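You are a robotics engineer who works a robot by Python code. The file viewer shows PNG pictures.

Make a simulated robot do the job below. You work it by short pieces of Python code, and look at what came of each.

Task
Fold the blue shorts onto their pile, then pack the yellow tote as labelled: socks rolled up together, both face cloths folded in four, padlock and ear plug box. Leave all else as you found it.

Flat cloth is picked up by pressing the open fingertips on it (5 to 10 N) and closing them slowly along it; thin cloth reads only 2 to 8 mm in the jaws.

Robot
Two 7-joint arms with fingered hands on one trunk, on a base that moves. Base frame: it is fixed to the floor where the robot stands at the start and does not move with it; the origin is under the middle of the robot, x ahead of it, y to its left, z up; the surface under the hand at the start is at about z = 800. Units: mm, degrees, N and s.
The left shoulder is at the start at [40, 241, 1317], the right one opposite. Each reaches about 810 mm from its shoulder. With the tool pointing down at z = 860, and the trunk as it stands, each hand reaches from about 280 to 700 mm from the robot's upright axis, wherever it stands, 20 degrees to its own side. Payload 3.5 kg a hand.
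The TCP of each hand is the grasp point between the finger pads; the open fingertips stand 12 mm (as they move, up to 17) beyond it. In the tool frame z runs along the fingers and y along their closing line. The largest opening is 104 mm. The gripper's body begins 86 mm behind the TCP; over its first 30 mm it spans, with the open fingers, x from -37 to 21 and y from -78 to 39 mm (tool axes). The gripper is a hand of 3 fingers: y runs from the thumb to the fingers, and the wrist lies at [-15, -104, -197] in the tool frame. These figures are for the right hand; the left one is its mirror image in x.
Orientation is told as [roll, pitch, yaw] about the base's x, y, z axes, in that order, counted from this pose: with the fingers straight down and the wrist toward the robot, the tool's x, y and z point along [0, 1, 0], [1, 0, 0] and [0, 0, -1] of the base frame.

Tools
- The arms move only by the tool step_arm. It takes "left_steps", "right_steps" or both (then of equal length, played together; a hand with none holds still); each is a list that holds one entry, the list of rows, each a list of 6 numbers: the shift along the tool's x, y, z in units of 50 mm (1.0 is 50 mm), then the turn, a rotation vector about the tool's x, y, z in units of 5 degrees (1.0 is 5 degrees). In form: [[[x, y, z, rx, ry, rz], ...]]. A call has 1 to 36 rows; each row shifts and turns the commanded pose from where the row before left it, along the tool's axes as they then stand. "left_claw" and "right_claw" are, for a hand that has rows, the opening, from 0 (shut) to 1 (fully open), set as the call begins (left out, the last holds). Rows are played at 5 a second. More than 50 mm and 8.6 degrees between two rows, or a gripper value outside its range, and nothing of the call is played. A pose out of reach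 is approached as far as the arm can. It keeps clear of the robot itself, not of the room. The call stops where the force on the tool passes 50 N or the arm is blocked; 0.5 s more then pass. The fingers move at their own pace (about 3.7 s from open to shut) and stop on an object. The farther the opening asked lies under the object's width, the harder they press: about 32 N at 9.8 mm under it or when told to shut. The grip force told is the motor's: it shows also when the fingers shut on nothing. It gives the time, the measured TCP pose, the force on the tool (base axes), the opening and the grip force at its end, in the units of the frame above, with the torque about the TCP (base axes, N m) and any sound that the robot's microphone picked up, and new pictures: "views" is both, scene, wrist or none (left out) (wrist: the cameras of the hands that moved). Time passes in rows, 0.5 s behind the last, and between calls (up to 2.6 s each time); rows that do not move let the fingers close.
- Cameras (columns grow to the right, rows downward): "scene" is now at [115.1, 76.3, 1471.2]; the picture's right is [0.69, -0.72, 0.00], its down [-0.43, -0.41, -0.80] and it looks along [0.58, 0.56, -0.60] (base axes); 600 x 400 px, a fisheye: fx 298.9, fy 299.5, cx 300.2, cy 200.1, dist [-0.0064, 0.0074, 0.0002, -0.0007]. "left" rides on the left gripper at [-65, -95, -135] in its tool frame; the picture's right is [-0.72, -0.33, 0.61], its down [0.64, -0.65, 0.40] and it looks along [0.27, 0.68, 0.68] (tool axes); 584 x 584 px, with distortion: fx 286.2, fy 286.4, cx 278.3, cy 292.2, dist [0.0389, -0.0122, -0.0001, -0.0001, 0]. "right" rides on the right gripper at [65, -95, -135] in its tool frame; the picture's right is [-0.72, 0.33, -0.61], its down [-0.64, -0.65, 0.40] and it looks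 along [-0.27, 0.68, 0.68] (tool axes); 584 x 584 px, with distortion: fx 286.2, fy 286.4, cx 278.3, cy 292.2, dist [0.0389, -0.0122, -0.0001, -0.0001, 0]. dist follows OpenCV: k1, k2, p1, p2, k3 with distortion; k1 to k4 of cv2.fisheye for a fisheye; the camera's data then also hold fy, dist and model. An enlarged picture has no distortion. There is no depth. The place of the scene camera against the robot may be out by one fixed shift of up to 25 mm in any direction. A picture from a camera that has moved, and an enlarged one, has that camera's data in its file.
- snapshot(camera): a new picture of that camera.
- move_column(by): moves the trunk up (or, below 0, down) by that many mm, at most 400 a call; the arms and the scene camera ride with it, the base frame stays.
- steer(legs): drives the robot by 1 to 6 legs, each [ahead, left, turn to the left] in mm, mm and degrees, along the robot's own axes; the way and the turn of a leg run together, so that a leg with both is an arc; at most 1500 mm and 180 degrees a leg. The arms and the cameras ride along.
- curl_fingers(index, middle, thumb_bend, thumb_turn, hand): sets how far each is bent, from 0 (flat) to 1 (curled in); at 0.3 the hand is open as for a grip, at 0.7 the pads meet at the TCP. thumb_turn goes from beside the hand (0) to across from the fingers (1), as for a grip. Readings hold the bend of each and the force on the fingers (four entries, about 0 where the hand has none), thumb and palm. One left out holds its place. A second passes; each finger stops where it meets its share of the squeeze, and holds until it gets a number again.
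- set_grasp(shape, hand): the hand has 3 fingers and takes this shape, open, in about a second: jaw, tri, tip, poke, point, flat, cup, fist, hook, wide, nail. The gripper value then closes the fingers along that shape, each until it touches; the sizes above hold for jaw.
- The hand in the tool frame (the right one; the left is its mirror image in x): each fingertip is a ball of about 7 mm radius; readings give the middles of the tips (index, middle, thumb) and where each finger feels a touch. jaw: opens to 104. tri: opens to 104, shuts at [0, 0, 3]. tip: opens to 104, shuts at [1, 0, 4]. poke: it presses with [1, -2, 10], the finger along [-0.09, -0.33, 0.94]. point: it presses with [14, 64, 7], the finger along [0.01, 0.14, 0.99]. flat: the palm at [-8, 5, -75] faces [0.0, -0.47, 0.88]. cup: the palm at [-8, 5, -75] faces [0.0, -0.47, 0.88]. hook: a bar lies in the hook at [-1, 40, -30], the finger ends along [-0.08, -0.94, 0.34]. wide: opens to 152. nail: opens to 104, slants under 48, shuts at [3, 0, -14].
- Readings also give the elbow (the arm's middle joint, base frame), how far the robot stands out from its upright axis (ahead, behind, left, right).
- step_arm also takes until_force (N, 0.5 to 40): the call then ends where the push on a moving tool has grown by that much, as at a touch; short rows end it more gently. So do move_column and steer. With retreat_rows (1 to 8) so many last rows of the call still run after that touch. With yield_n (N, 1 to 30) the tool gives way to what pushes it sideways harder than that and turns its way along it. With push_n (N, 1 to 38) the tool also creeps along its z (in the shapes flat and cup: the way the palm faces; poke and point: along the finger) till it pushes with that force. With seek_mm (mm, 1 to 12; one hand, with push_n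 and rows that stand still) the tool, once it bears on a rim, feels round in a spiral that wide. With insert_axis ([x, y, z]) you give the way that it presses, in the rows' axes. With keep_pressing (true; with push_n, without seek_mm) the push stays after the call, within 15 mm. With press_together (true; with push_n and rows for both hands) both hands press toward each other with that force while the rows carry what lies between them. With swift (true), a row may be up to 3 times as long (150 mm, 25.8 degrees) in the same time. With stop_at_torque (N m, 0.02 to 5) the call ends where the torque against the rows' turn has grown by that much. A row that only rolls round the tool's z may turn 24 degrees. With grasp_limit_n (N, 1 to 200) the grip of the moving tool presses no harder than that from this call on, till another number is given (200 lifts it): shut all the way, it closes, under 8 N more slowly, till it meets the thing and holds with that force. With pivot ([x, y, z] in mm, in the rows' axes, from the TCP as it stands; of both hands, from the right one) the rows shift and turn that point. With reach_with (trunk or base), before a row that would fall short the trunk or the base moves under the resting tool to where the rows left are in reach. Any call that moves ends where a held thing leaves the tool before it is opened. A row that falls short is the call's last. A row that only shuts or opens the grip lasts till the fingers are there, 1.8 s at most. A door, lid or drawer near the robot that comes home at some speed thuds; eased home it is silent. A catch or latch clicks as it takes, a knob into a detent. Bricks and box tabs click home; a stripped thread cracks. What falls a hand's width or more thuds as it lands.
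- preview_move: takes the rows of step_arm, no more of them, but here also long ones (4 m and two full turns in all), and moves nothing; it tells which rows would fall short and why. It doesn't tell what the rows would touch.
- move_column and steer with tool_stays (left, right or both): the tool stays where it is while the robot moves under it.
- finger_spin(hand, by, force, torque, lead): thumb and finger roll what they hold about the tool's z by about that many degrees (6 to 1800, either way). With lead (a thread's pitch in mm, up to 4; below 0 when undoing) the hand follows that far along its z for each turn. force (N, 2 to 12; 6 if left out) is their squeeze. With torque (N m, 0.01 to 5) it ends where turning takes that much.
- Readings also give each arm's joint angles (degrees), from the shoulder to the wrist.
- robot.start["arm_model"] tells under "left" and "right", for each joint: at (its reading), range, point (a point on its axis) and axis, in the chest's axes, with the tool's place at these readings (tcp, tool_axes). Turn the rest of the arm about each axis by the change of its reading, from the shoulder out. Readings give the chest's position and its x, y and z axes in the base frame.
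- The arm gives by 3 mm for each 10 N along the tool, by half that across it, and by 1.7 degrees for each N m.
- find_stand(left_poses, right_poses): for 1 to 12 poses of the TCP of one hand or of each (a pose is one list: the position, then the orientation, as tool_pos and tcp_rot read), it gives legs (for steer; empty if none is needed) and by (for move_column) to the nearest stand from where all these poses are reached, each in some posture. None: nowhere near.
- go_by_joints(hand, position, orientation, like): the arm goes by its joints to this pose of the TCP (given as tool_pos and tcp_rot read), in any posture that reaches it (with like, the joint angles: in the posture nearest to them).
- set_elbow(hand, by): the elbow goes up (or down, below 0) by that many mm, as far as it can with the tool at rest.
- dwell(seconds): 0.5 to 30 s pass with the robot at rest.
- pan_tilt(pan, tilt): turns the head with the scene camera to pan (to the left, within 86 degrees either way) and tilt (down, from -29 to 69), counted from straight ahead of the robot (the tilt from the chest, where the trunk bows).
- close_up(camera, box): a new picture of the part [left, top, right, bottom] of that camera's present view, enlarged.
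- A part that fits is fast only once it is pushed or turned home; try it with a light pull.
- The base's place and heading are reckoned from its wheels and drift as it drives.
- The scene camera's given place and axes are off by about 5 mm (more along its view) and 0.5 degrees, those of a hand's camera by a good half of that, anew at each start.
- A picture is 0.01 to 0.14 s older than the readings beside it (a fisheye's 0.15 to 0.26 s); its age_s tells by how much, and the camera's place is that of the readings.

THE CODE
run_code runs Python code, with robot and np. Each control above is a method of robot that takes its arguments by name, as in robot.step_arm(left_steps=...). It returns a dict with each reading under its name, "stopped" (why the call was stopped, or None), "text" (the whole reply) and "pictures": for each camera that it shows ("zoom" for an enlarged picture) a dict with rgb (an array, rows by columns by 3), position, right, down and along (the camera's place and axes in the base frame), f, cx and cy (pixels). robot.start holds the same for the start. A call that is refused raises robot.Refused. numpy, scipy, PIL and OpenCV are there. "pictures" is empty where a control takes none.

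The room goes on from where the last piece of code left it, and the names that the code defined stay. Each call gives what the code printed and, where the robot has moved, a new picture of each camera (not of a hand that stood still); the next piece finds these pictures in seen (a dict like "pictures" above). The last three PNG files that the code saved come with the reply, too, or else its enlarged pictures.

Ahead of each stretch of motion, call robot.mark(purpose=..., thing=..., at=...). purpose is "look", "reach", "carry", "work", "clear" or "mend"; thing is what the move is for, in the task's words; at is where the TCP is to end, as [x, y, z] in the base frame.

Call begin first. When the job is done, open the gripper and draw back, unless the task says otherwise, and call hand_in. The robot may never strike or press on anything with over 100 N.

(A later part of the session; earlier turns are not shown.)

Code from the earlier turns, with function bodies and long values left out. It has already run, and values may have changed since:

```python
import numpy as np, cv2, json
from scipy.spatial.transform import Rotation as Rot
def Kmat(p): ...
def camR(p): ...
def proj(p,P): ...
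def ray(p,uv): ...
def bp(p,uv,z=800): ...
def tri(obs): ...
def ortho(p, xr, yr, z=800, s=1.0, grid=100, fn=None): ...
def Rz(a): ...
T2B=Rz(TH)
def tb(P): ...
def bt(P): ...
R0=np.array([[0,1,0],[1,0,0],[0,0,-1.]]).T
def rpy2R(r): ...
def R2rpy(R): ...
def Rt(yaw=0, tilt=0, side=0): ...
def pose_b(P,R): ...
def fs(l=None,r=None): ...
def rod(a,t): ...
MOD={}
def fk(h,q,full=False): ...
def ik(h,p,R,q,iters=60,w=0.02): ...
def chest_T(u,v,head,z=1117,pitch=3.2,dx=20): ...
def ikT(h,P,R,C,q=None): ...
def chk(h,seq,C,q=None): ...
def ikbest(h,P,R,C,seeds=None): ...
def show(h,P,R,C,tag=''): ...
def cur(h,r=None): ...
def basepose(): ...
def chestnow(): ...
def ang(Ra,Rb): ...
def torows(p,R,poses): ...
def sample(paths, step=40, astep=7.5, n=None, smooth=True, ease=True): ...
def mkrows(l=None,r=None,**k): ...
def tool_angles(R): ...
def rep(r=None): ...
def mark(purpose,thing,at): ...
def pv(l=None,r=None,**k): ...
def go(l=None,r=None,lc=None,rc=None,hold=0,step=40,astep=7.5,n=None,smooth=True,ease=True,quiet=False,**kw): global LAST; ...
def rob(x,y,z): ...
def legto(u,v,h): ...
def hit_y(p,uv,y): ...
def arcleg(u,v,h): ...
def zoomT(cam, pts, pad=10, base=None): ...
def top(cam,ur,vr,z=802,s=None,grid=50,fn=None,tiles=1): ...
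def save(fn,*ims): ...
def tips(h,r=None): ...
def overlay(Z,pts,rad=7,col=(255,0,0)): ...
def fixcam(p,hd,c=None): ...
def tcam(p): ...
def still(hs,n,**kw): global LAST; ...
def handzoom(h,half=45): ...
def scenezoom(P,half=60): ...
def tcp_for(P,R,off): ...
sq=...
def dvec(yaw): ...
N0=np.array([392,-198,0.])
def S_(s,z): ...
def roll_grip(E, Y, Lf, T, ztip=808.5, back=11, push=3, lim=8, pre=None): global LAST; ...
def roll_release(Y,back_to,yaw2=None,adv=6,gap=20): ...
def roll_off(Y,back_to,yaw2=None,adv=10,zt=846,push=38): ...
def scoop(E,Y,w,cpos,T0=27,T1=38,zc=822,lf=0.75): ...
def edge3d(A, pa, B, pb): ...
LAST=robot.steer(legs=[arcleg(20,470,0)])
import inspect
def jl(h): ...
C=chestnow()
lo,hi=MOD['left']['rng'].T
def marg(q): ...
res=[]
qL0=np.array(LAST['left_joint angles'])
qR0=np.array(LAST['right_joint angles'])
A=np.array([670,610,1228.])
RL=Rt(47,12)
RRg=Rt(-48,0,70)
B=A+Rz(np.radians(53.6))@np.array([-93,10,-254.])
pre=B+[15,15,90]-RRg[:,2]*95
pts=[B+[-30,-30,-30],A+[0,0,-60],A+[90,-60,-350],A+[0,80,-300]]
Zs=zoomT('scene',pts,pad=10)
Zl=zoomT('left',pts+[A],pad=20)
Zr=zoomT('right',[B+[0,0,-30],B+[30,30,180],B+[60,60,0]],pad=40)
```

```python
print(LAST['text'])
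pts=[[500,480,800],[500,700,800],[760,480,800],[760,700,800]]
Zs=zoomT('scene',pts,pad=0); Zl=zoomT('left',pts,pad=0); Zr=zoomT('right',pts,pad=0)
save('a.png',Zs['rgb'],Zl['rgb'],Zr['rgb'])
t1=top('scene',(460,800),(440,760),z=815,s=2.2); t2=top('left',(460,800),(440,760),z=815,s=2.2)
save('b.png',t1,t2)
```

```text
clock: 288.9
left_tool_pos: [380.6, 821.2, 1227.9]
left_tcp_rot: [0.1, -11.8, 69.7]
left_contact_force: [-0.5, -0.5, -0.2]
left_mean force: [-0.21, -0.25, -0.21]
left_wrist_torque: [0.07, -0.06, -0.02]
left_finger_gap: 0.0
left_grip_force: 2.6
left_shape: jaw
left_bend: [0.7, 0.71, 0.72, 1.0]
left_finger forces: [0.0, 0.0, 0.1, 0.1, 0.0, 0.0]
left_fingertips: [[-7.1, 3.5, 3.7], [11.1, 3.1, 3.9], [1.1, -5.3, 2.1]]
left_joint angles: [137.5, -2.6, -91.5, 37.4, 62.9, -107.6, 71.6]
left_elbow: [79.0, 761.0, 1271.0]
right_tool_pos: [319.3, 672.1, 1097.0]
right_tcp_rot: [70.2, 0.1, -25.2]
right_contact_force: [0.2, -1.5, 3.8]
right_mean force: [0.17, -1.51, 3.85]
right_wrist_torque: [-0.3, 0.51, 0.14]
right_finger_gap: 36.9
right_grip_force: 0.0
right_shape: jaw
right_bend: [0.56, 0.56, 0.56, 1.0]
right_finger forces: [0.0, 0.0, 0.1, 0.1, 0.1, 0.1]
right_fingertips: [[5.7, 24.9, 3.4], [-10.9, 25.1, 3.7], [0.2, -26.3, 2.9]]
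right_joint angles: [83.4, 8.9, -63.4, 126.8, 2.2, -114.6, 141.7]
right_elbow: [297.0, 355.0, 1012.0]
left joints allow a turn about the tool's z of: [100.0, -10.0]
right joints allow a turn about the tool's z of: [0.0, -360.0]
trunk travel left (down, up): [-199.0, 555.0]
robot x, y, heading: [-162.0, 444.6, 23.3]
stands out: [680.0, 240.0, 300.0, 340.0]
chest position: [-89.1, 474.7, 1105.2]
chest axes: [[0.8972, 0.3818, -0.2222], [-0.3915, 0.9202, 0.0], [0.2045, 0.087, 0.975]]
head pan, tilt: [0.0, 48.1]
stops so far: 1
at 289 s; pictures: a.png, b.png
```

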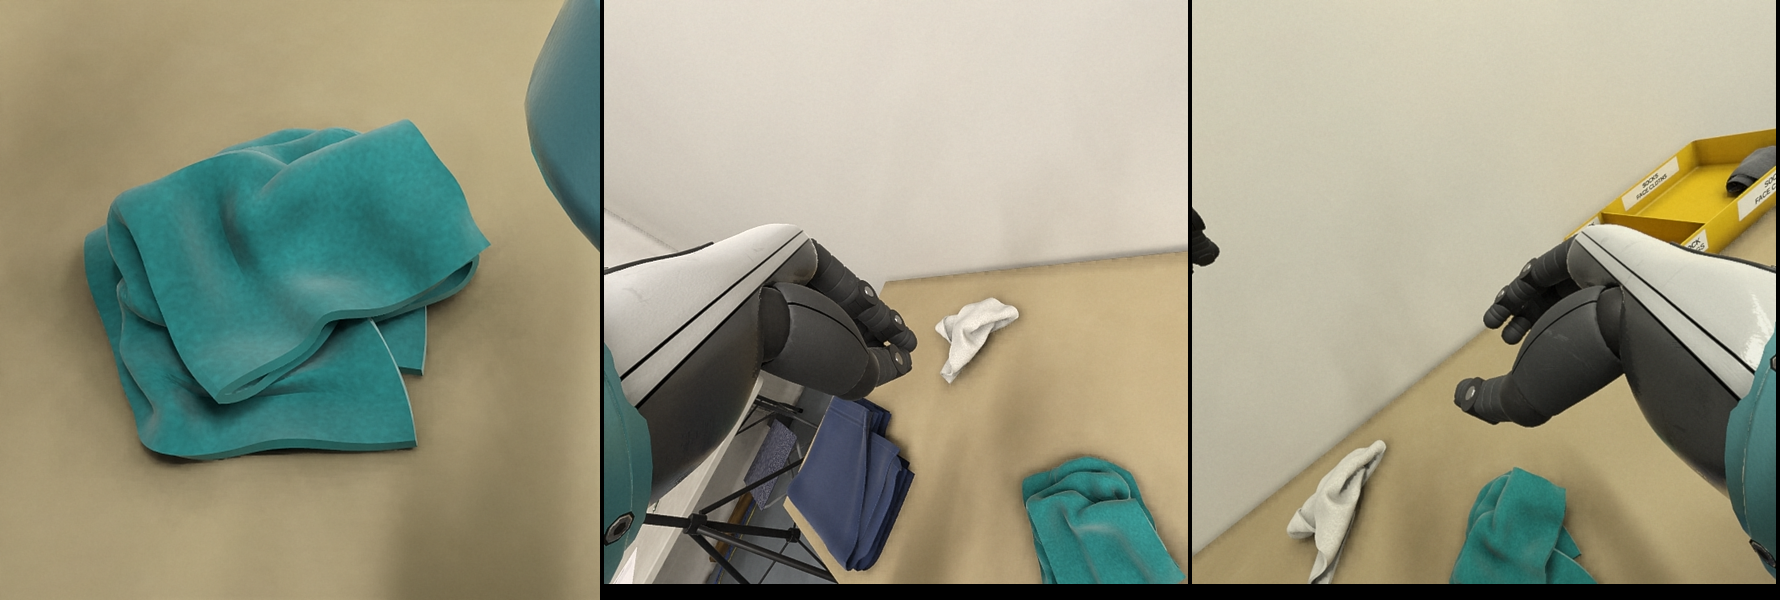

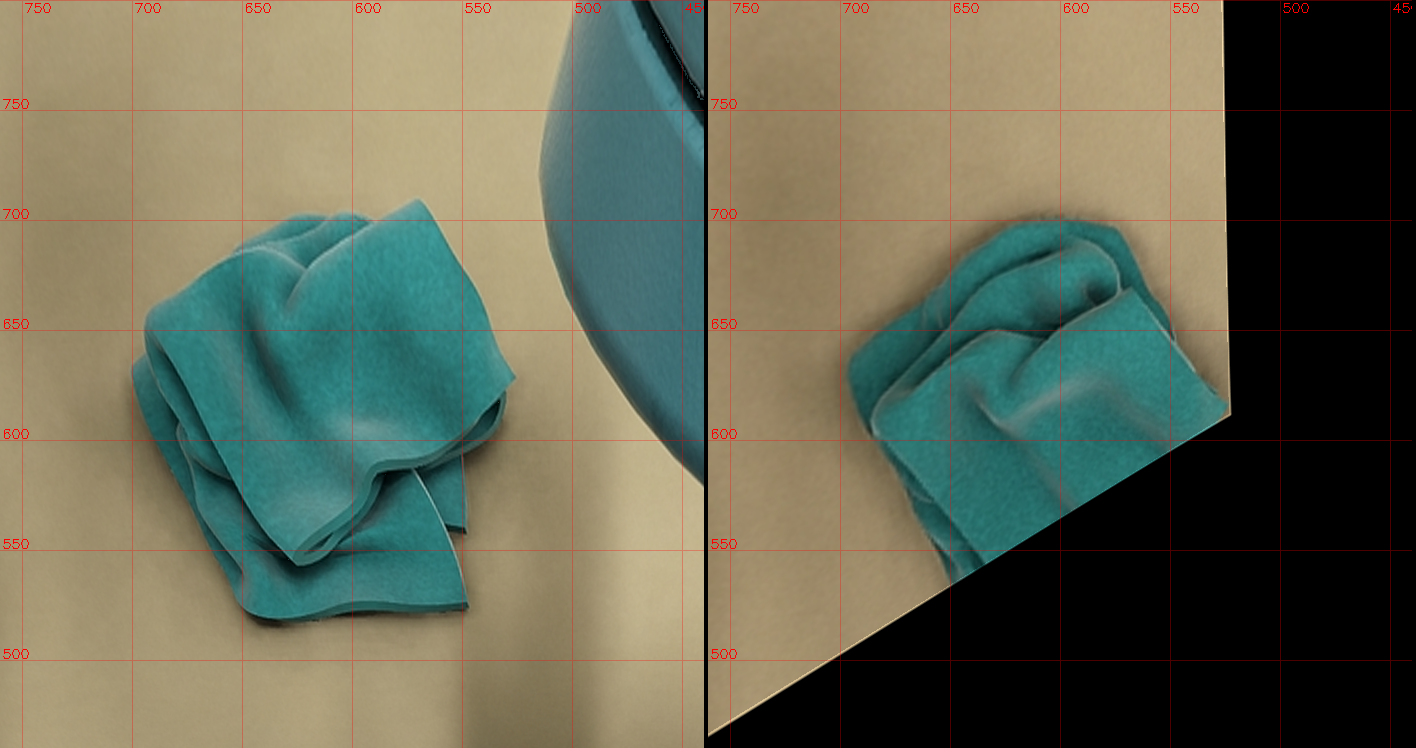

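```python
Z1=zoomT('scene',[[540,520,810],[640,520,850],[520,600,800],[620,600,850]],pad=0)
Z2=zoomT('scene',[[510,600,800],[620,700,810],[520,690,800],[620,600,850]],pad=0)
def up(im,k=1.5,g=0.75):
    im=cv2.resize(im,None,fx=k,fy=k,interpolation=cv2.INTER_CUBIC); return (255*(im/255.)**g).astype(np.uint8)
save('a.png',up(Z2['rgb']),up(Z1['rgb']))
Z3=zoomT('left',[[540,680,810],[700,680,810],[700,560,810],[620,530,840]],pad=0)
Z4=zoomT('right',[[620,680,810],[700,680,810],[700,540,810],[600,520,810]],pad=0)
save('b.png',up(Z3['rgb']),up(Z4['rgb']))
```

```text
at 289 s; pictures: a.png, b.png
```

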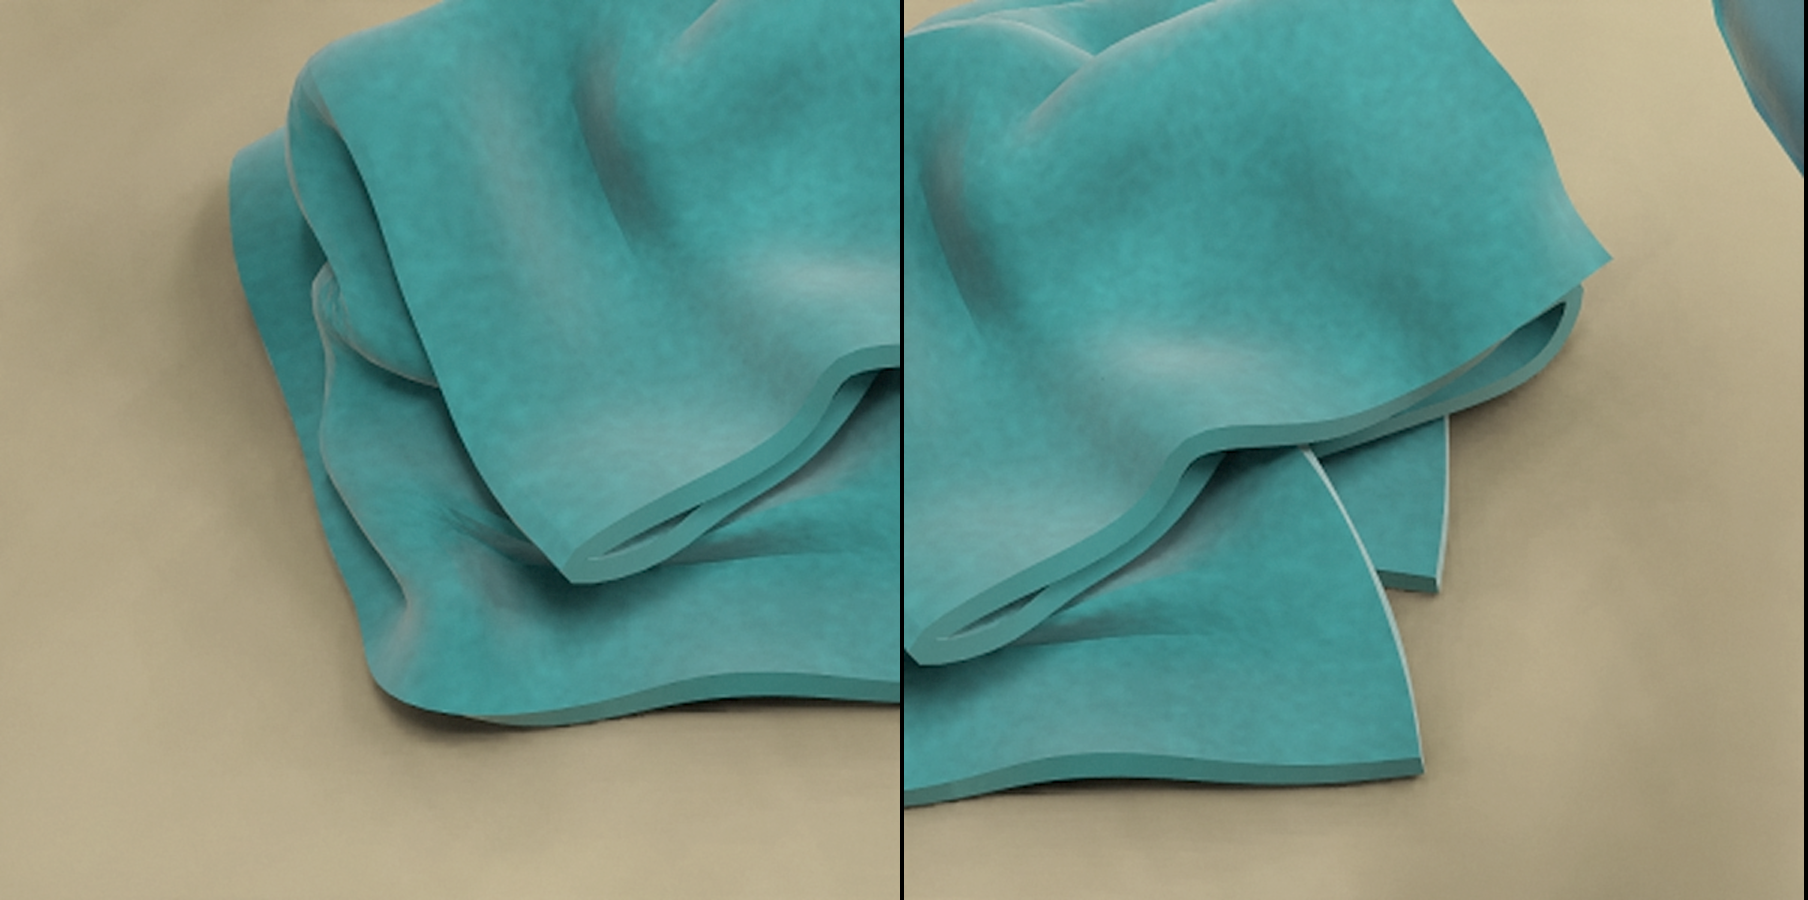

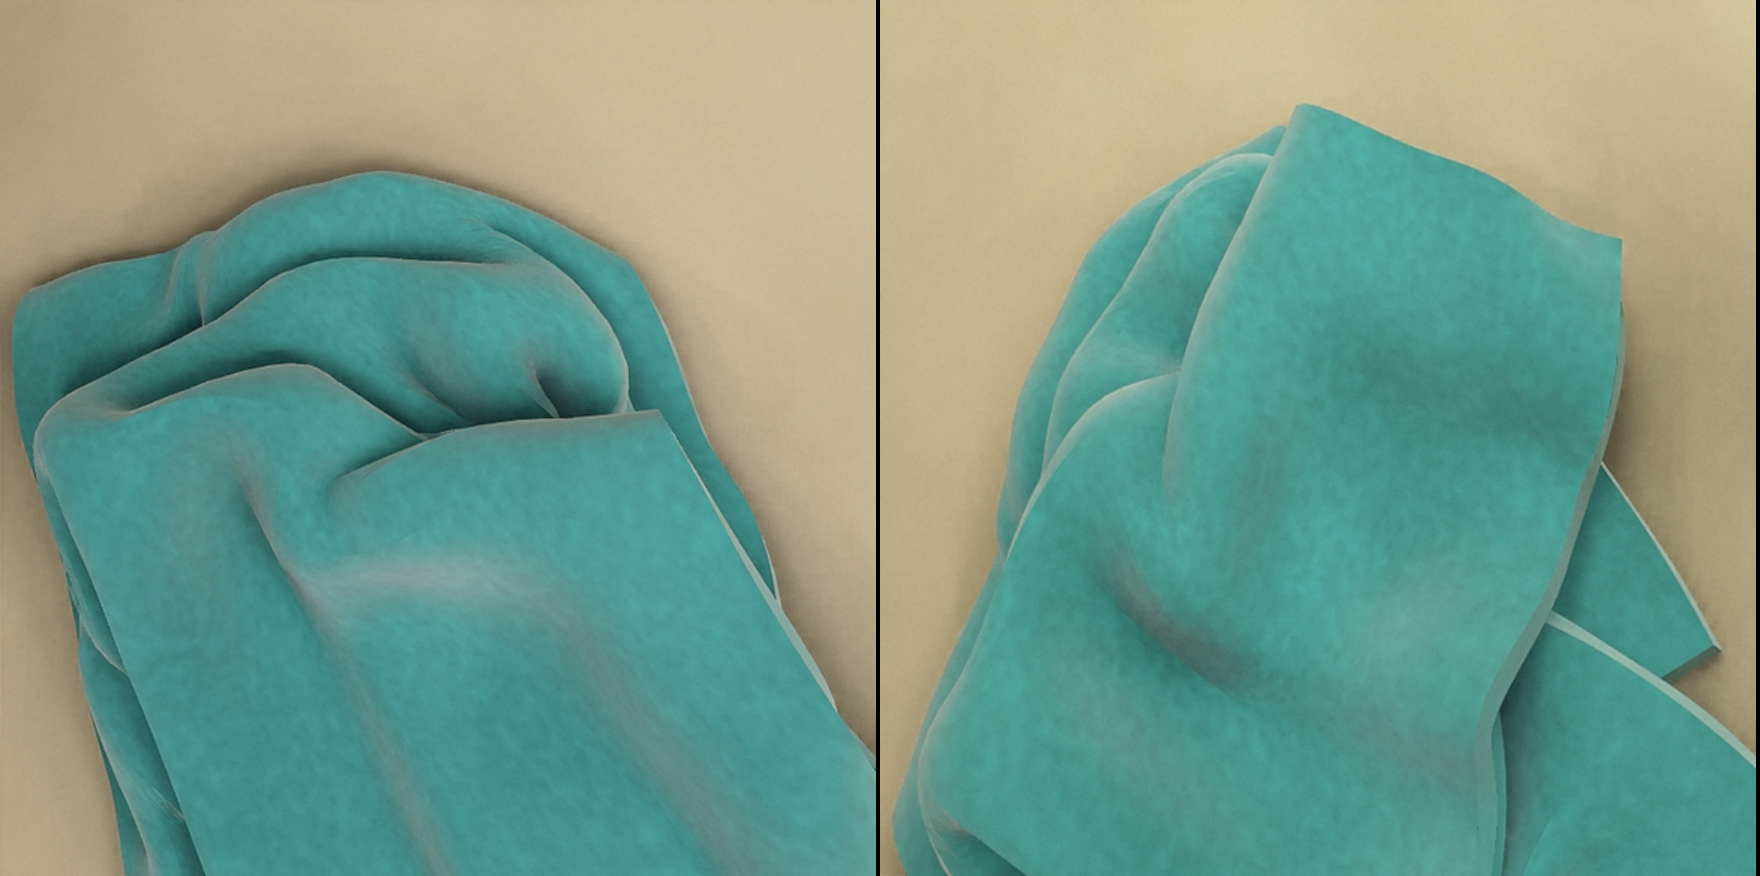

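```python
Zs=zoomT('scene',[[510,530,800],[640,520,850],[520,600,800],[620,600,850]],pad=0)
Zr=zoomT('right',[[520,540,805],[620,520,850],[560,590,800],[660,560,850]],pad=0)
def gridim(im,st=50):
    im=im.copy(); ov=im.copy()
    for x in range(0,im.shape[1],st):
        cv2.line(ov,(x,0),(x,im.shape[0]),(255,0,0),1); cv2.putText(im,str(x),(x+1,10),0,0.35,(255,0,0),1); cv2.putText(ov,str(x),(x+1,10),0,0.35,(255,0,0),1)
    for y in range(0,im.shape[0],st):
        cv2.line(ov,(0,y),(im.shape[1],y),(255,0,0),1); cv2.putText(im,str(y),(1,y-1),0,0.35,(255,0,0),1); cv2.putText(ov,str(y),(1,y-1),0,0.35,(255,0,0),1)
    return cv2.addWeighted(im,0.75,ov,0.25,0)
save('a.png',gridim(Zs['rgb']),gridim(Zr['rgb']))
print(Zs['position'],Zr['position'],Zs['rgb'].shape,Zr['rgb'].shape)
```

```text
[ 239.4  476.9 1222.4] [ 413.4  496.9 1205. ] (600, 600, 3) (584, 584, 3)
at 289 s; pictures: a.png
```

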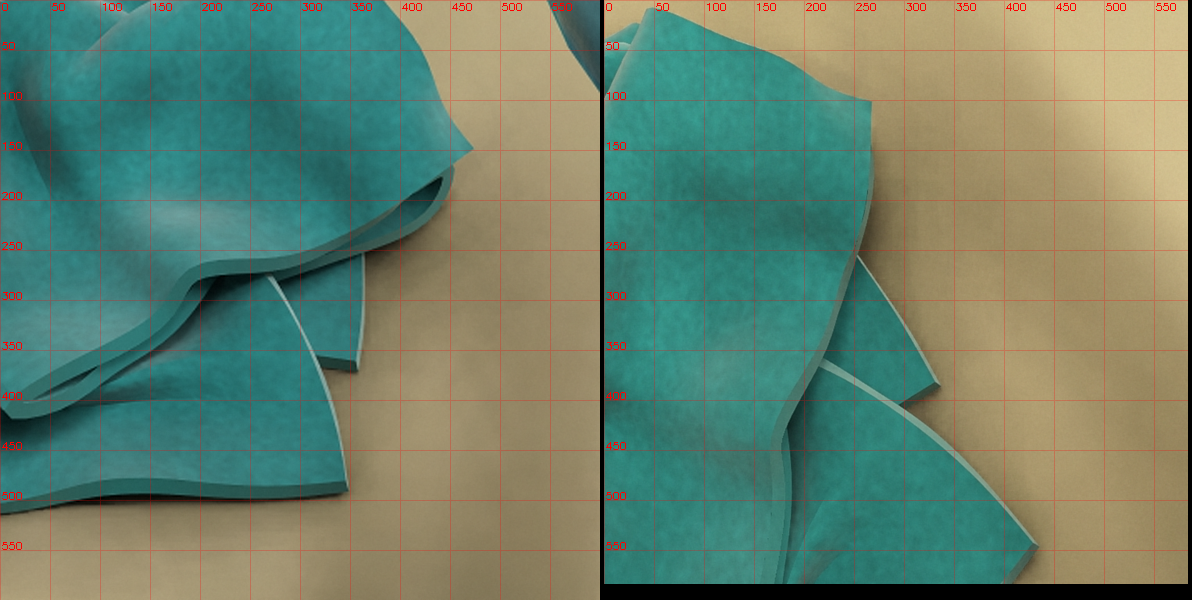

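```python
for n,a,b in [('A',(473,148),(267,102)),('B',(356,362),(333,382)),('D',(345,482),(431,543)),('bump',(205,261),(167,440))]:
    print(n,tri([(Zs,a),(Zr,b)]))
# loop's right extreme along its ray
for z in (815,825,835,845): print(z,bp(Zs,(452,175),z),bp(Zr,(269,170),z), bp(Zs,(272,277),z), bp(Zr,(215,366),z))
Zs2=zoomT('scene',[[500,480,800],[500,700,800],[760,480,800],[760,700,800]],pad=0)
Zr2=zoomT('right',[[620,680,810],[700,680,810],[700,540,810],[600,520,810]],pad=0)
Zl2=zoomT('left',[[540,680,810],[700,680,810],[700,560,810],[620,530,840]],pad=0)
print('farfold',tri([(Zs2,(408,121)),(Zr2,(283,69)),(Zl2,(439,273))]))
print('leftfar',tri([(Zs2,(110,205)),(Zl2,(24,292))]))
```

```text
A (array([624.4, 524.7, 819.3]), [0.3, 0.3])
B (array([574.5, 551.3, 796.3]), [0.4, 0.4])
D (array([538.5, 550.3, 797.3]), [0.4, 0.4])
bump (array([573.7, 584.3, 834.6]), [1.8, 1.8])
815 [[619.1 530.2 815. ]] [[612.9 534.4 815. ]] [[585.5 571.  815. ]] [[587. 572. 815.]]
825 [[609.8 528.8 825. ]] [[607.8 533.5 825. ]] [[577.  568.7 825. ]] [[582.5 570.1 825. ]]
835 [[600.5 527.5 835. ]] [[602.7 532.5 835. ]] [[568.5 566.4 835. ]] [[578.1 568.1 835. ]]
845 [[591.2 526.2 845. ]] [[597.5 531.5 845. ]] [[560.  564.1 845. ]] [[573.6 566.2 845. ]]
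farfold (array([667.5, 560.8, 851.4]), [1.0, 1.4, 0.5])
leftfar (array([609.6, 670.8, 855.8]), [1.8, 1.8])
at 289 s; pictures: 745_zoom.png, 747_zoom.png, 749_zoom.png
```

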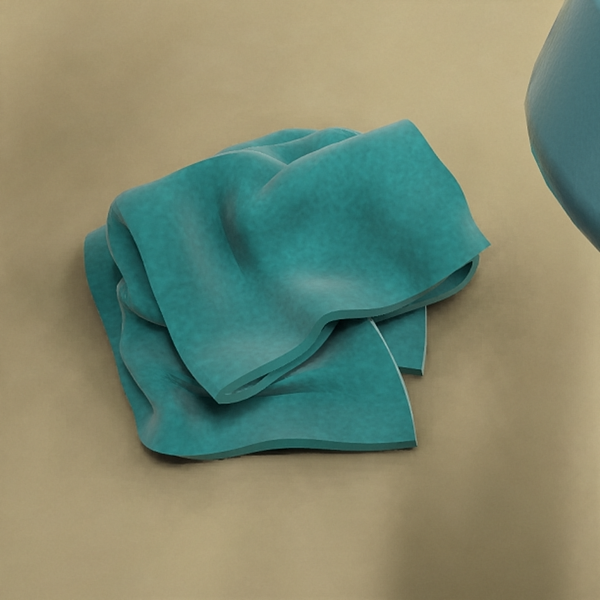

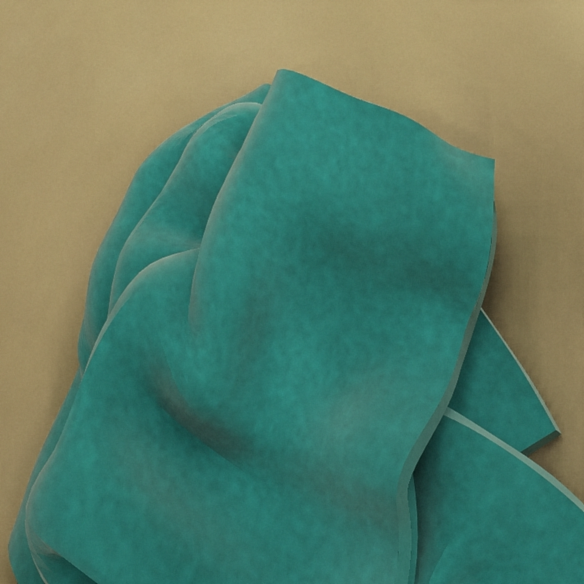

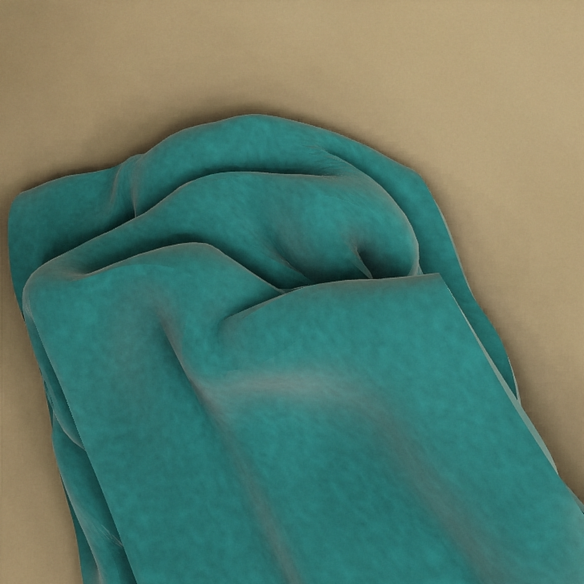

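```python
RA=Rt(72,45)
Ac=np.array([619,524,827.])
def tcp_for_thumb(T,R,gap): return np.array(T,float)-R@np.array([0,-(gap/2+7.7),2.7])
Tpre=Ac-dvec(72)*22; Tpre[2]=820
Ppre=tcp_for_thumb(Tpre,RA,60); print(dvec(72),Ppre)
Pvia=Ppre-dvec(72)*35+[0,0,70]
PLw=np.array([520,770,960.]); RLw=Rt(35,0)
pl,Rl=cur('left'); pr,Rr=cur('right')
from scipy.spatial.transform import Slerp
def mixR(R1,R2,t): return Slerp([0,1],Rot.from_matrix([R1,R2]))(t).as_matrix()
Lp=[(pl*0.3+PLw*0.7,mixR(Rl,RLw,0.7)),(PLw,RLw)]
Rp=[(Pvia,mixR(Rr,RA,0.9)),(Ppre,RA)]
o=pv(l=Lp,r=Rp)
sq('right',Rp,C); sq('left',Lp+[([550,568,812],Rt(50))],C)
```

```text
[0.3 1.  0. ] [619.8 526.6 848.6]
19 rows: every row is in reach
left fingertips at the last pose, as now bent (base frame): [[189.0, 911.0, 956.0], [174.0, 920.0, 956.0], [178.0, 908.0, 958.0]]
right fingertips at the last pose, as now bent (base frame): [[360.0, 745.0, 863.0], [377.0, 747.0, 863.0], [369.0, 708.0, 827.0]]
right [609. 493. 919.] err 0 0 [ 77.  37. -79.  94. -27.  10. 103.] elb [358.  74. 994.] wr [537. 288. 968.]
right [620. 527. 849.] err 0 0 [ 73.  26. -77.  77. -29.  22.  90.] elb [371. 127. 963.] wr [568. 319. 914.]
left [ 565.  722. 1040.] err 0 0 [ 137.   43. -107.  112.   76.  -97.  101.] elb [ 322.  901. 1227.] wr [ 465.  660. 1231.]
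left [520. 770. 960.] err 0 0 [ 122.   61. -100.  127.   65.  -96.   98.] elb [ 283.  963. 1153.] wr [ 426.  723. 1157.]
left [550 568 812] err 0 0 [ 106.   13. -111.   99.   65.  -97.  138.] elb [ 421.  755. 1108.] wr [ 471.  498. 1009.]
at 289 s; pictures: scene
```

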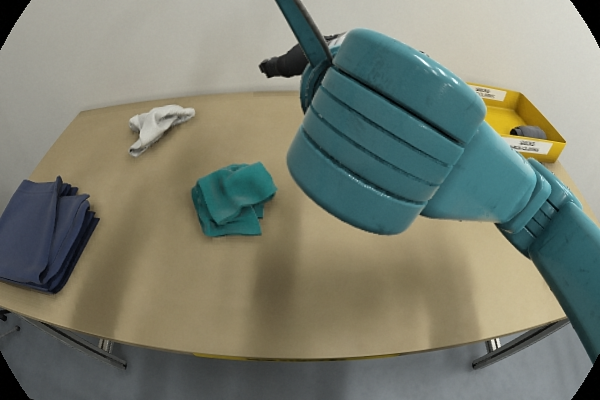

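```python
def track(h,wps,C,q=None,n=6,show=True):
    q=np.array(LAST[h+'_joint angles']) if q is None else q
    p,R=cur(h); out=[]
    for P,R2 in wps:
        R2=R if R2 is None else R2
        for t in np.linspace(0,1,n+1)[1:]:
            q,ep,er=ik(h,C[1].T@(p*(1-t)+np.array(P)*t-C[0]),C[1].T@mixR(R,R2,t),q,iters=14,w=0.004)
        p,R=np.array(P,float),R2
        pts=fk(h,q,True)[2]@C[1].T+C[0]
        if show: print(h,np.round(P),'err %.0f %.0f'%(ep,er),np.round(q),'elb',np.round(pts[3]),'wr',np.round(pts[5]))
    return q
for yw,tl in [(72,45),(72,30),(55,45),(55,35),(45,40),(40,45)]:
    R=Rt(yw,tl); print(yw,tl)
    track('right',[(Pvia,mixR(Rr,R,0.9)),(Ppre,R),([640,420,1000],Rt(45,10))],C)
```

```text
72 45
right [609. 493. 919.] err 0 0 [ 74.  36. -74.  94. -43.  12. 117.] elb [353.  76. 982.] wr [537. 288. 968.]
right [620. 527. 849.] err 0 0 [ 67.  24. -68.  77. -45.  25. 100.] elb [362. 133. 943.] wr [568. 319. 914.]
right [ 640  420 1000] err 3 0 [ 149.   15. -147.   92.  -16.   14.  154.] elb [ 345.  171. 1297.] wr [ 553.  314. 1177.]
72 30
right [609. 493. 919.] err 0 0 [ 106.   34. -111.   94.    6.    6.   91.] elb [ 389.   89. 1107.] wr [ 546.  304. 1019.]
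right [620. 527. 849.] err 0 0 [ 100.   22. -112.   79.   -1.   14.   87.] elb [ 411.  143. 1076.] wr [576. 342. 967.]
right [ 640  420 1000] err 10 1 [ 149.   14. -147.   92.  -13.   14.  151.] elb [ 344.  174. 1299.] wr [ 552.  317. 1179.]
55 45
right [609. 493. 919.] err 0 0 [ 87.  39. -94. 107. -28. -21. 112.] elb [ 367.   68. 1029.] wr [485. 315. 972.]
right [620. 527. 849.] err 0 0 [ 76.  30. -88.  92. -37. -10. 105.] elb [370. 109. 976.] wr [510. 343. 914.]
right [ 640  420 1000] err 15 2 [ 150.   14. -147.   92.  -10.   14.  149.] elb [ 343.  176. 1300.] wr [ 551.  320. 1181.]
55 35
right [609. 493. 919.] err 0 0 [  97.   37. -101.  107.    0.  -20.   93.] elb [ 380.   75. 1070.] wr [ 494.  323. 1006.]
right [620. 527. 849.] err 0 0 [  90.   28. -101.   93.   -3.  -13.   84.] elb [ 395.  118. 1034.] wr [518. 355. 950.]
right [ 640  420 1000] err 14 2 [ 150.   14. -147.   92.  -11.   14.  150.] elb [ 343.  175. 1300.] wr [ 552.  319. 1180.]
45 40
right [609. 493. 919.] err 0 0 [ 92.  36. -99. 112. -10. -36. 101.] elb [ 379.   79. 1048.] wr [463. 340. 992.]
right [620. 527. 849.] err 0 0 [ 83.  28. -97.  99. -16. -29.  93.] elb [ 386.  118. 1004.] wr [484. 370. 933.]
right [ 640  420 1000] err 0 0 [ 138.   26. -127.   92.  113.  -26.   12.] elb [ 363.  120. 1247.] wr [ 554.  312. 1176.]
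40 45
right [609. 493. 919.] err 0 0 [ 90.  35. -99. 113. -19. -45. 107.] elb [ 380.   85. 1037.] wr [447. 350. 976.]
right [620. 527. 849.] err 0 0 [ 80.  27. -97. 100. -28. -37. 101.] elb [381. 122. 988.] wr [466. 378. 914.]
right [ 640  420 1000] err 0 0 [ 136.   27. -124.   92.  110.  -27.   13.] elb [ 365.  116. 1240.] wr [ 554.  312. 1176.]
at 289 s; pictures: none, as the robot has not moved
```

```python
RA=Rt(44,43)
Tpre=Ac-dvec(80)*24; Tpre[2]=819
Ppre=tcp_for_thumb(Tpre,RA,60); print(Ppre)
Pvia=Ppre-dvec(70)*35+[0,0,70]
PLw=np.array([520,760,950.]); RLw=Rt(35,0)
Lp=[(pl*0.2+PLw*0.8+[0,20,0],mixR(Rl,RLw,0.8)),(PLw,RLw)]
Rp=[(Pvia,mixR(Rr,RA,0.92)),(Ppre,RA)]
o=pv(l=Lp,r=Rp)
if 'short' not in o['text']:
    mark('mend','teal face cloth that slipped: top corner',Ppre)
    go(l=Lp,r=Rp,lc=0.36,rc=0.58)
    print(tips('right'))
    pts=[Ac+[-40,-40,-20],Ac+[40,40,30],Ac+[-40,40,0],Ac+[40,-40,0]]
    Zs=zoomT('scene',pts,pad=0); Zr=zoomT('right',pts,pad=0); Zl=zoomT('left',pts+[[535,549,805]],pad=0)
    save('a.png',gridim(Zs['rgb']),gridim(Zr['rgb']),gridim(Zl['rgb']))
```

```text
[633.3 518.2 846.7]
16 rows: every row is in reach
left fingertips at the last pose, as now bent (base frame): [[193.0, 902.0, 946.0], [178.0, 911.0, 946.0], [182.0, 899.0, 948.0]]
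right fingertips at the last pose, as now bent (base frame): [[386.0, 744.0, 860.0], [402.0, 738.0, 860.0], [376.0, 706.0, 826.0]]
t 292.8 stopped: None | base [ 23.  472.6   0.4]
left [520.8 760.4 949.6] rpy [ 0.1 -0.1 35.3] F [-0.  -0.3  0.3] gap 36.7 grip 0.1 ff [0.1, 0.0, 0.0, 0.0, 0.1, 0.0] 
    q [ 129.   58. -110.  127.   66.  -92.  103.] elb [ 289.  954. 1172.]
right [633.2 517.7 846.3] rpy [ -0.1 -42.8  44.1] F [ 0.1 -1.3  2.8] gap 58.3 grip 0.2 ff [0.1, 0.0, 0.1, 0.0, 0.0, 0.0] 
    q [ 80.  29. -94.  96. -23. -27.  96.] elb [379. 114. 988.]
["left joints allow a turn about the tool's z of: [250.0, -100.0]", "right joints allow a turn about the tool's z of: [180.0, -300.0]", 'stops so far: 1']
[[650.2 542.7 868.4]
 [662.  530.8 868.5]
 [614.  499.6 817.9]]
at 293 s; pictures: scene, right, left, a.png
```

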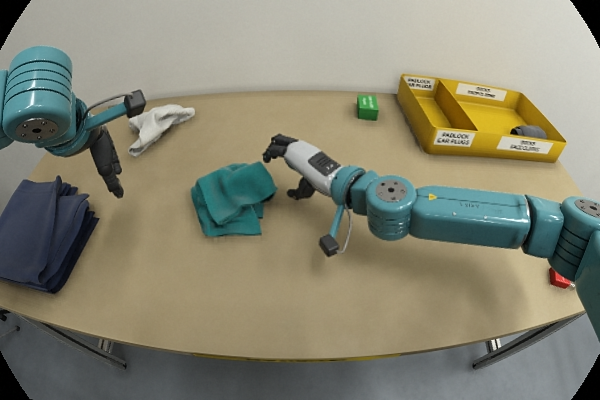

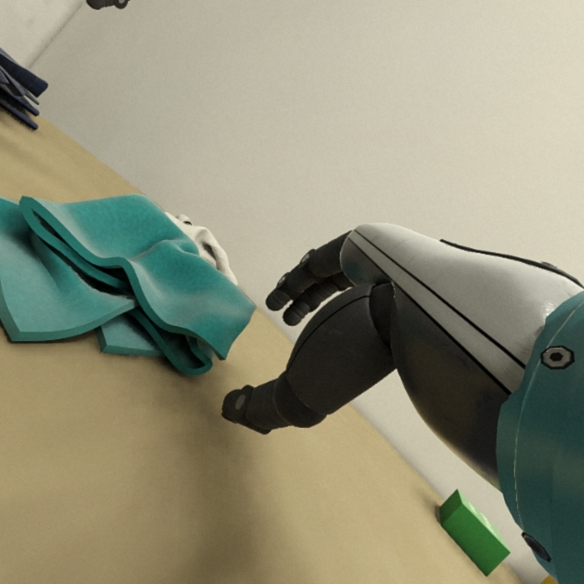

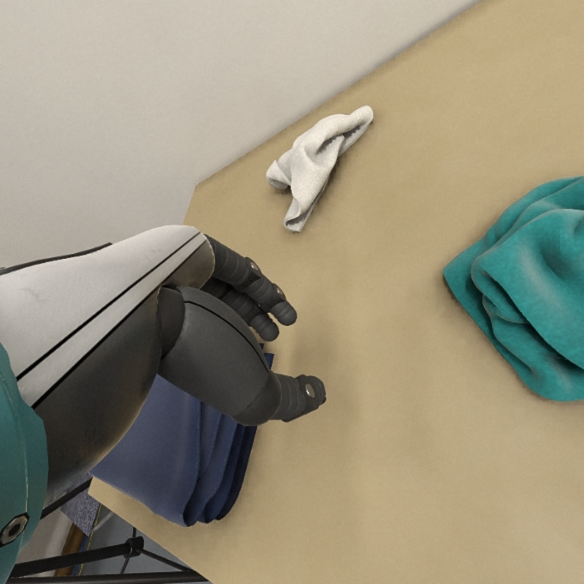

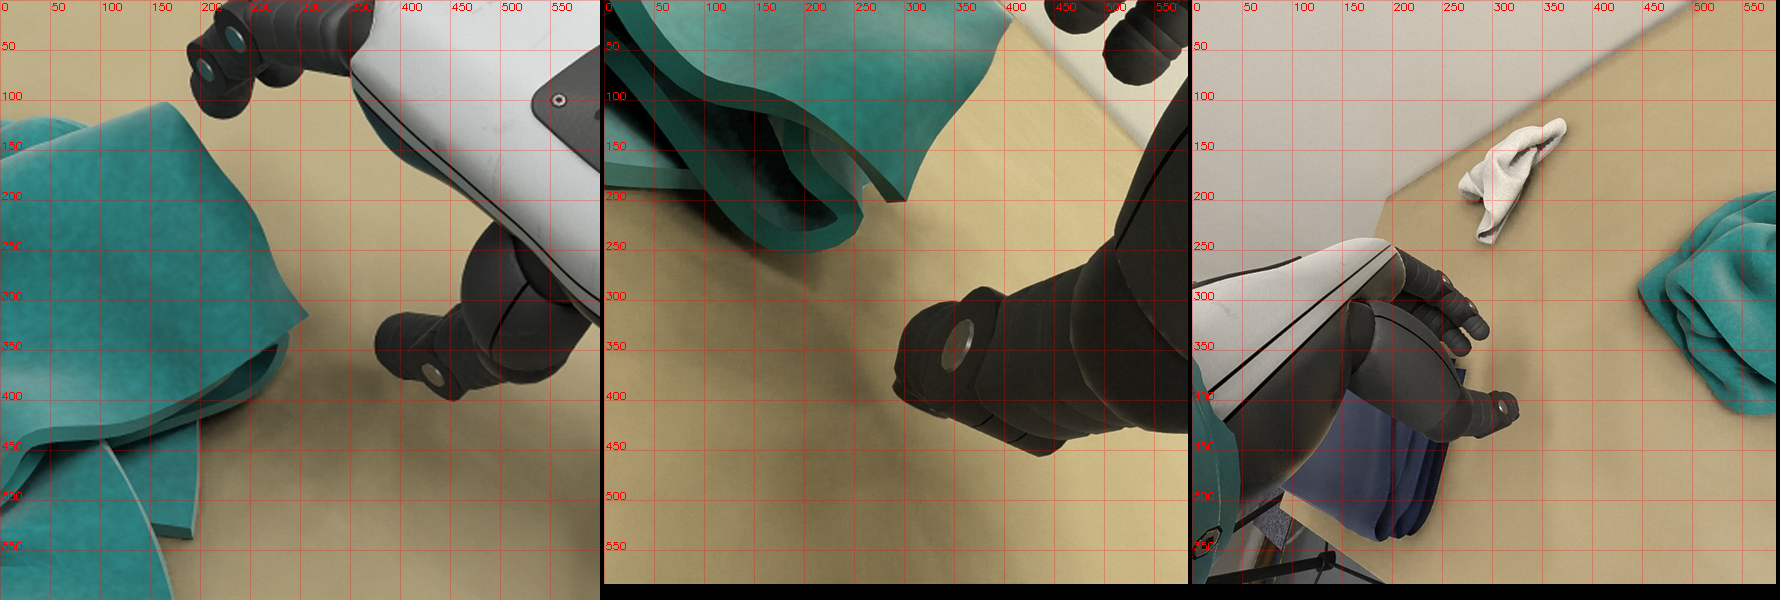

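```python
print('A top',tri([(Zs,(308,315)),(Zr,(302,201))]))
print('loop',tri([(Zs,(288,348)),(Zr,(257,222))]))
print('farfold',tri([(Zs,(166,103)),(Zr,(407,18))]))
print('thumb proj',proj(Zs,tips('right')),proj(Zr,tips('right')))
Zr3=zoomT('right',[[535,549,805],[620,520,830],[540,620,850],[600,560,860],[600,520,800]],pad=8)
save('a.png',up(gridim(Zr3['rgb']),1.6,0.6))
```

```text
A top (array([613.4, 524.3, 829.6]), [1.2, 1.2])
loop (array([611.8, 528.5, 821.2]), [0.3, 0.3])
farfold (array([661.4, 560.6, 855.4]), [0.9, 0.9])
thumb proj [[227.4  94.7]
 [280.4  63.1]
 [408.3 349.8]] [[483.6  13.6]
 [541.7  64.5]
 [350.4 377.8]]
at 293 s; pictures: a.png
```

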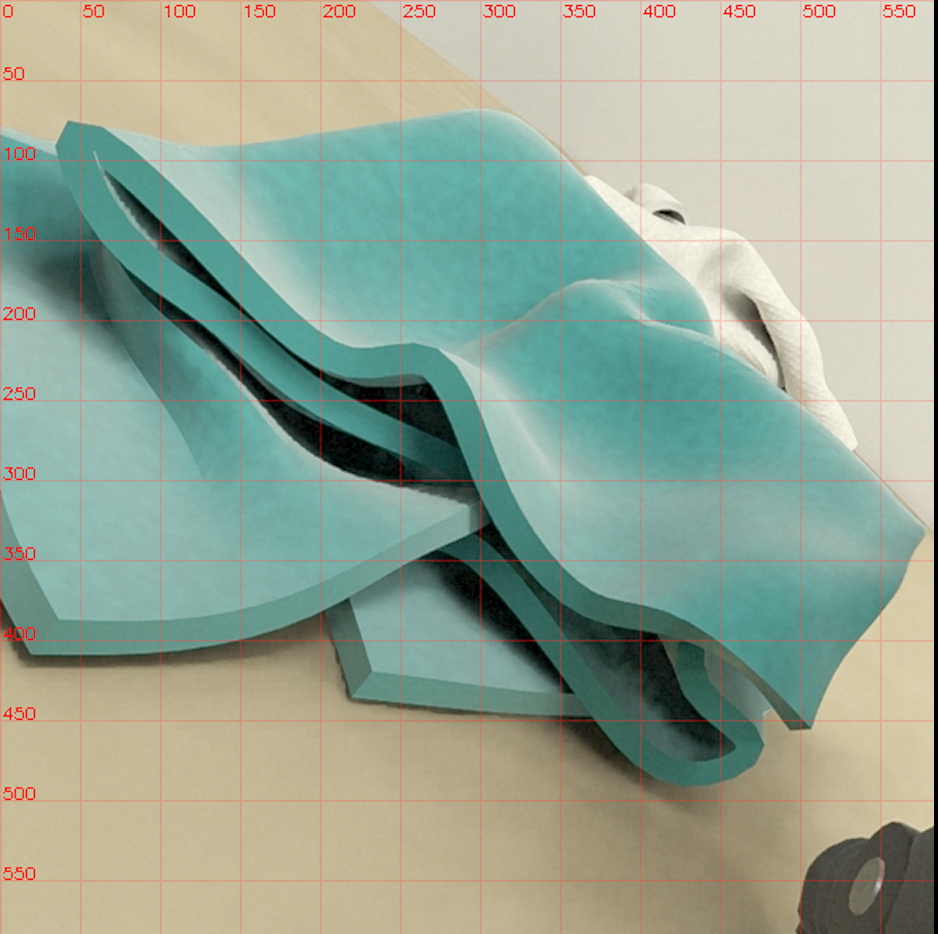

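```python
p,R=cur('right'); T0=tips('right')[2]; off=p-T0
wp=[([614,522.5,820]),([612,530,831]),([607,540,837])]
mark('reach','top corner of the teal face cloth',np.array(wp[-1])+off)
go(r=[(np.array(w)+off,None) for w in wp],step=7)
print(tips('right'))
pts=[Ac+[-40,-30,-20],Ac+[40,50,40],Ac+[-40,50,0],Ac+[40,-30,0]]
Zs=zoomT('scene',pts,pad=0); Zr=zoomT('right',pts,pad=0)
save('a.png',up(Zs['rgb'],1.3,0.7),up(Zr['rgb'],1.3,0.6))
```

```text
t 302.9 stopped: None | base [-736.7  250.     0.5]
left [-238.8  537.7  132.1] rpy [ 0.1 -0.2 35.3] F [-0.  -0.3  0.4] gap 36.7 grip 0.0 ff [0.0, 0.1, 0.0, 0.1, 0.1, 0.1] 
    q [ 129.   58. -110.  127.   66.  -92.  103.] elb [-470.  731.  354.]
right [ 65.4 310.8 145.9] rpy [ -0.  -42.8  44. ] F [ 0.3 -1.1  2.1] gap 58.3 grip 0.0 ff [0.1, 0.0, 0.1, 0.0, 0.0, 0.0] 
    q [ 95.  -8. -76.  13. -32.  24. 103.] elb [-344.   80.  248.]
['right hand out of reach, approached as far as the arm can: row 6 (row 6: the arm is stretched; short by 5.0 mm and 0.0 degrees)', "right joints allow a turn about the tool's z of: [0.0, 0.0]", 'stops so far: 1']
[[ 82.5 335.8 168. ]
 [ 94.2 323.9 168. ]
 [ 46.1 292.8 117.5]]
Traceback (most recent call last):
  File "code96", line 8, in <module>
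    Zs=zoomT('scene',pts,pad=0); Zr=zoomT('right',pts,pad=0)
  File "code16", line 9, in zoomT
    return tcam(robot.close_up(camera=cam,box=[int(round(x)) for x in box])['pictures']['zoom'])
                ~~~~~~~~~~~~~~^^^^^^^^^^^^^^^^^^^^^^^^^^^^^^^^^^^^^^^^^^^^^
Refused: -129 is not a number from 0 to 400
at 303 s; pictures: scene, right
```

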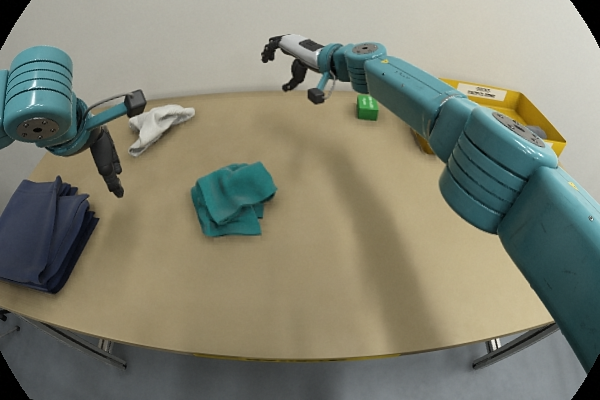

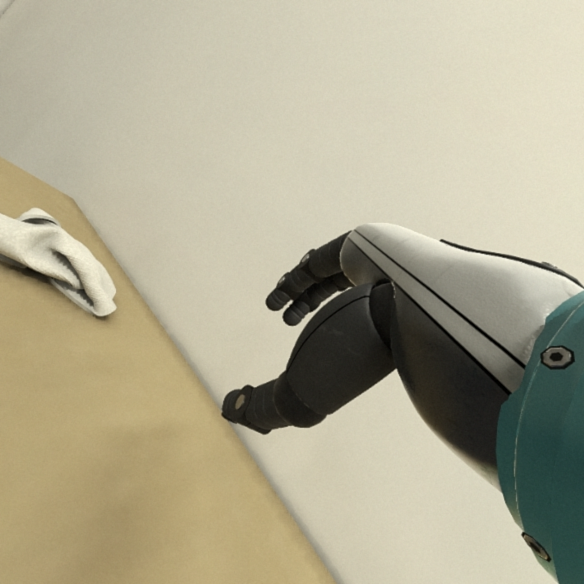

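```python
import linecache,re,types
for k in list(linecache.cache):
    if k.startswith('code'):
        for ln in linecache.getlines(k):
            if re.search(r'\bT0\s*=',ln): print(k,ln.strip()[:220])
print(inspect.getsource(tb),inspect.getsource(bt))
used=set()
def names(co):
    s=set(co.co_names)
    for c in co.co_consts:
        if isinstance(c,types.CodeType): s|=names(c)
    return s
for k,v in list(globals().items()):
    if isinstance(v,types.FunctionType) and v.__code__.co_filename.startswith('code'):
        used|={n for n in names(v.__code__) if n in globals() and not isinstance(globals()[n],(types.FunctionType,types.ModuleType))}
print(sorted(used))
print(np.array([380.6,821.2,1227.9])-T2B@np.array([669.1,609.5,1227.9]))
```

```text
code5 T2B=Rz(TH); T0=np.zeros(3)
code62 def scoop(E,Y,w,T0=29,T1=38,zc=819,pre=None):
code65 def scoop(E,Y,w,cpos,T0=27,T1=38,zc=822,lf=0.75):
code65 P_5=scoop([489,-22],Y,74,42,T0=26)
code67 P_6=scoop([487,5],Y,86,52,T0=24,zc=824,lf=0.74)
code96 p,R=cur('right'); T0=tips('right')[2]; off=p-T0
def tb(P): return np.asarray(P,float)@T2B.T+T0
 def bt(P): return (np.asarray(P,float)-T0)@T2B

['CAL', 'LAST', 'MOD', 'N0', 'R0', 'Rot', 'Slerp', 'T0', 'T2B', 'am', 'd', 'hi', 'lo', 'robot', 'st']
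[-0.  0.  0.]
at 303 s; pictures: none, as the robot has not moved
```

```python
T0=np.zeros(3)
def tb(P,_M=T2B.copy()): return np.asarray(P,float)@_M.T
def bt(P,_M=T2B.copy()): return np.asarray(P,float)@_M
for k,v in list(globals().items()):
    if isinstance(v,types.FunctionType) and v.__code__.co_filename.startswith('code'):
        u=names(v.__code__)&{'N0','d','hi','lo','st','am','T0'}
        if u: print(k,u)
print(R0,N0 if np.size(N0)<10 else type(N0))
_go=go
def go(l=None,r=None,maxd=None,**kw):
    # guard: a move with short rows is meant to be short
    lim=maxd or (60 if kw.get('step',40)<=8 else 900)
    for h,w in(('left',l),('right',r)):
        if w is not None:
            assert np.linalg.norm(np.array(w[0][0],float)-cur(h)[0])<=lim,'first leg unexpectedly long'
            assert all(a[0][2]>800 for a in w),'below table'
    return _go(l=l,r=r,**kw)
rep()
offR=Ppre-np.array([614.,499.6,817.9])+[0,-0.5,-0.4]; print(offR)
Rp=[(Ppre+[45,-15,45],RA),(Ppre,RA)]
o=pv(r=Rp); track('right',Rp,chestnow())
```

```text
rep {'st'}
S_ {'d', 'N0'}
jl {'am'}
marg {'hi', 'lo'}
[[ 0.  1.  0.]
 [ 1.  0.  0.]
 [ 0.  0. -1.]] [ 392. -198.    0.]
t 302.9 stopped: None | base [ 22.9 472.6   0.5]
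left [520.9 760.4 950. ] rpy [ 0.1 -0.2 35.3] F [-0.  -0.3  0.4] gap 36.7 grip 0.0 ff [0.0, 0.1, 0.0, 0.1, 0.1, 0.1] 
    q [ 129.   58. -110.  127.   66.  -92.  103.] elb [ 289.  953. 1172.]
right [825.  533.5 963.8] rpy [ -0.  -42.8  44. ] F [ 0.3 -1.1  2.1] gap 58.3 grip 0.0 ff [0.1, 0.0, 0.1, 0.0, 0.0, 0.0] 
    q [ 95.  -8. -76.  13. -32.  24. 103.] elb [ 416.  303. 1066.]
['right hand out of reach, approached as far as the arm can: row 6 (row 6: the arm is stretched; short by 5.0 mm and 0.0 degrees)', "right joints allow a turn about the tool's z of: [0.0, 0.0]", 'stops so far: 1']
[19.3 18.1 28.4]
7 rows: every row is in reach
right fingertips at the last pose, as now bent (base frame): [[390.0, 754.0, 869.0], [405.0, 747.0, 869.0], [373.0, 700.0, 818.0]]
right [678. 503. 892.] err 0 0 [  97.   27. -107.   90.  -28.  -23.  117.] elb [ 402.  120. 1060.] wr [537. 346. 965.]
right [633. 518. 847.] err 0 0 [  86.   28. -102.   96.  -29.  -29.  108.] elb [ 390.  117. 1012.] wr [492. 361. 920.]
at 303 s; pictures: scene
```

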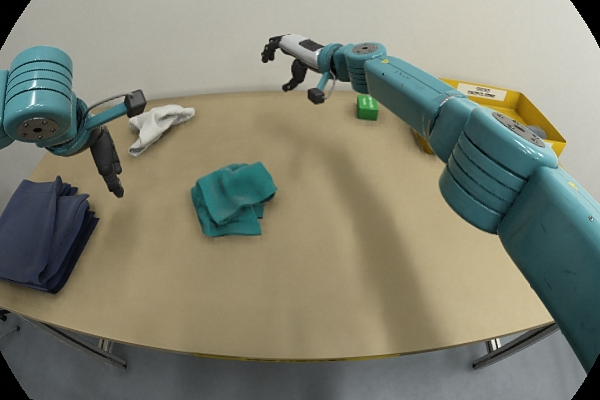

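```python
wps=[np.array(w,float)+offR for w in ([614,522.5,820],[612,530,831],[607,540,837])]
mark('mend','top corner of the teal face cloth',wps[-1])
go(r=Rp,step=32,quiet=True)
go(r=[(w,RA) for w in wps],step=7)
print(tips('right'))
pts=[Ac+[-40,-30,-20],Ac+[40,50,40],Ac+[-40,50,0],Ac+[40,-30,0]]
Zs=zoomT('scene',pts,pad=0); Zr=zoomT('right',pts,pad=0)
save('a.png',up(Zs['rgb'],1.3,0.7),up(Zr['rgb'],1.3,0.6))
```

```text
t 307.2 stopped: None | base [ 23.  472.6   0.5]
left [520.9 760.4 950.1] rpy [ 0.1 -0.2 35.3] F [-0.1 -0.5  0.3] gap 36.7 grip 0.0 ff [0.0, 0.1, 0.1, 0.2, 0.1, 0.1] 
    q [ 129.   58. -110.  127.   66.  -92.  103.] elb [ 289.  953. 1173.]
right [627.2 557.8 866.1] rpy [  0.4 -42.9  43.9] F [ 0.7 -1.8  2.2] gap 58.5 grip 0.0 ff [0.0, 0.0, 0.0, 0.0, 0.1, 0.0] 
    q [ 100.   18. -118.   96.  -27.  -38.  123.] elb [ 417.  164. 1073.]
["right joints allow a turn about the tool's z of: [170.0, -30.0]", 'stops so far: 1']
[[644.2 582.8 888.3]
 [656.  570.9 888.2]
 [607.9 539.9 837.7]]
at 307 s; pictures: scene, right, a.png
```

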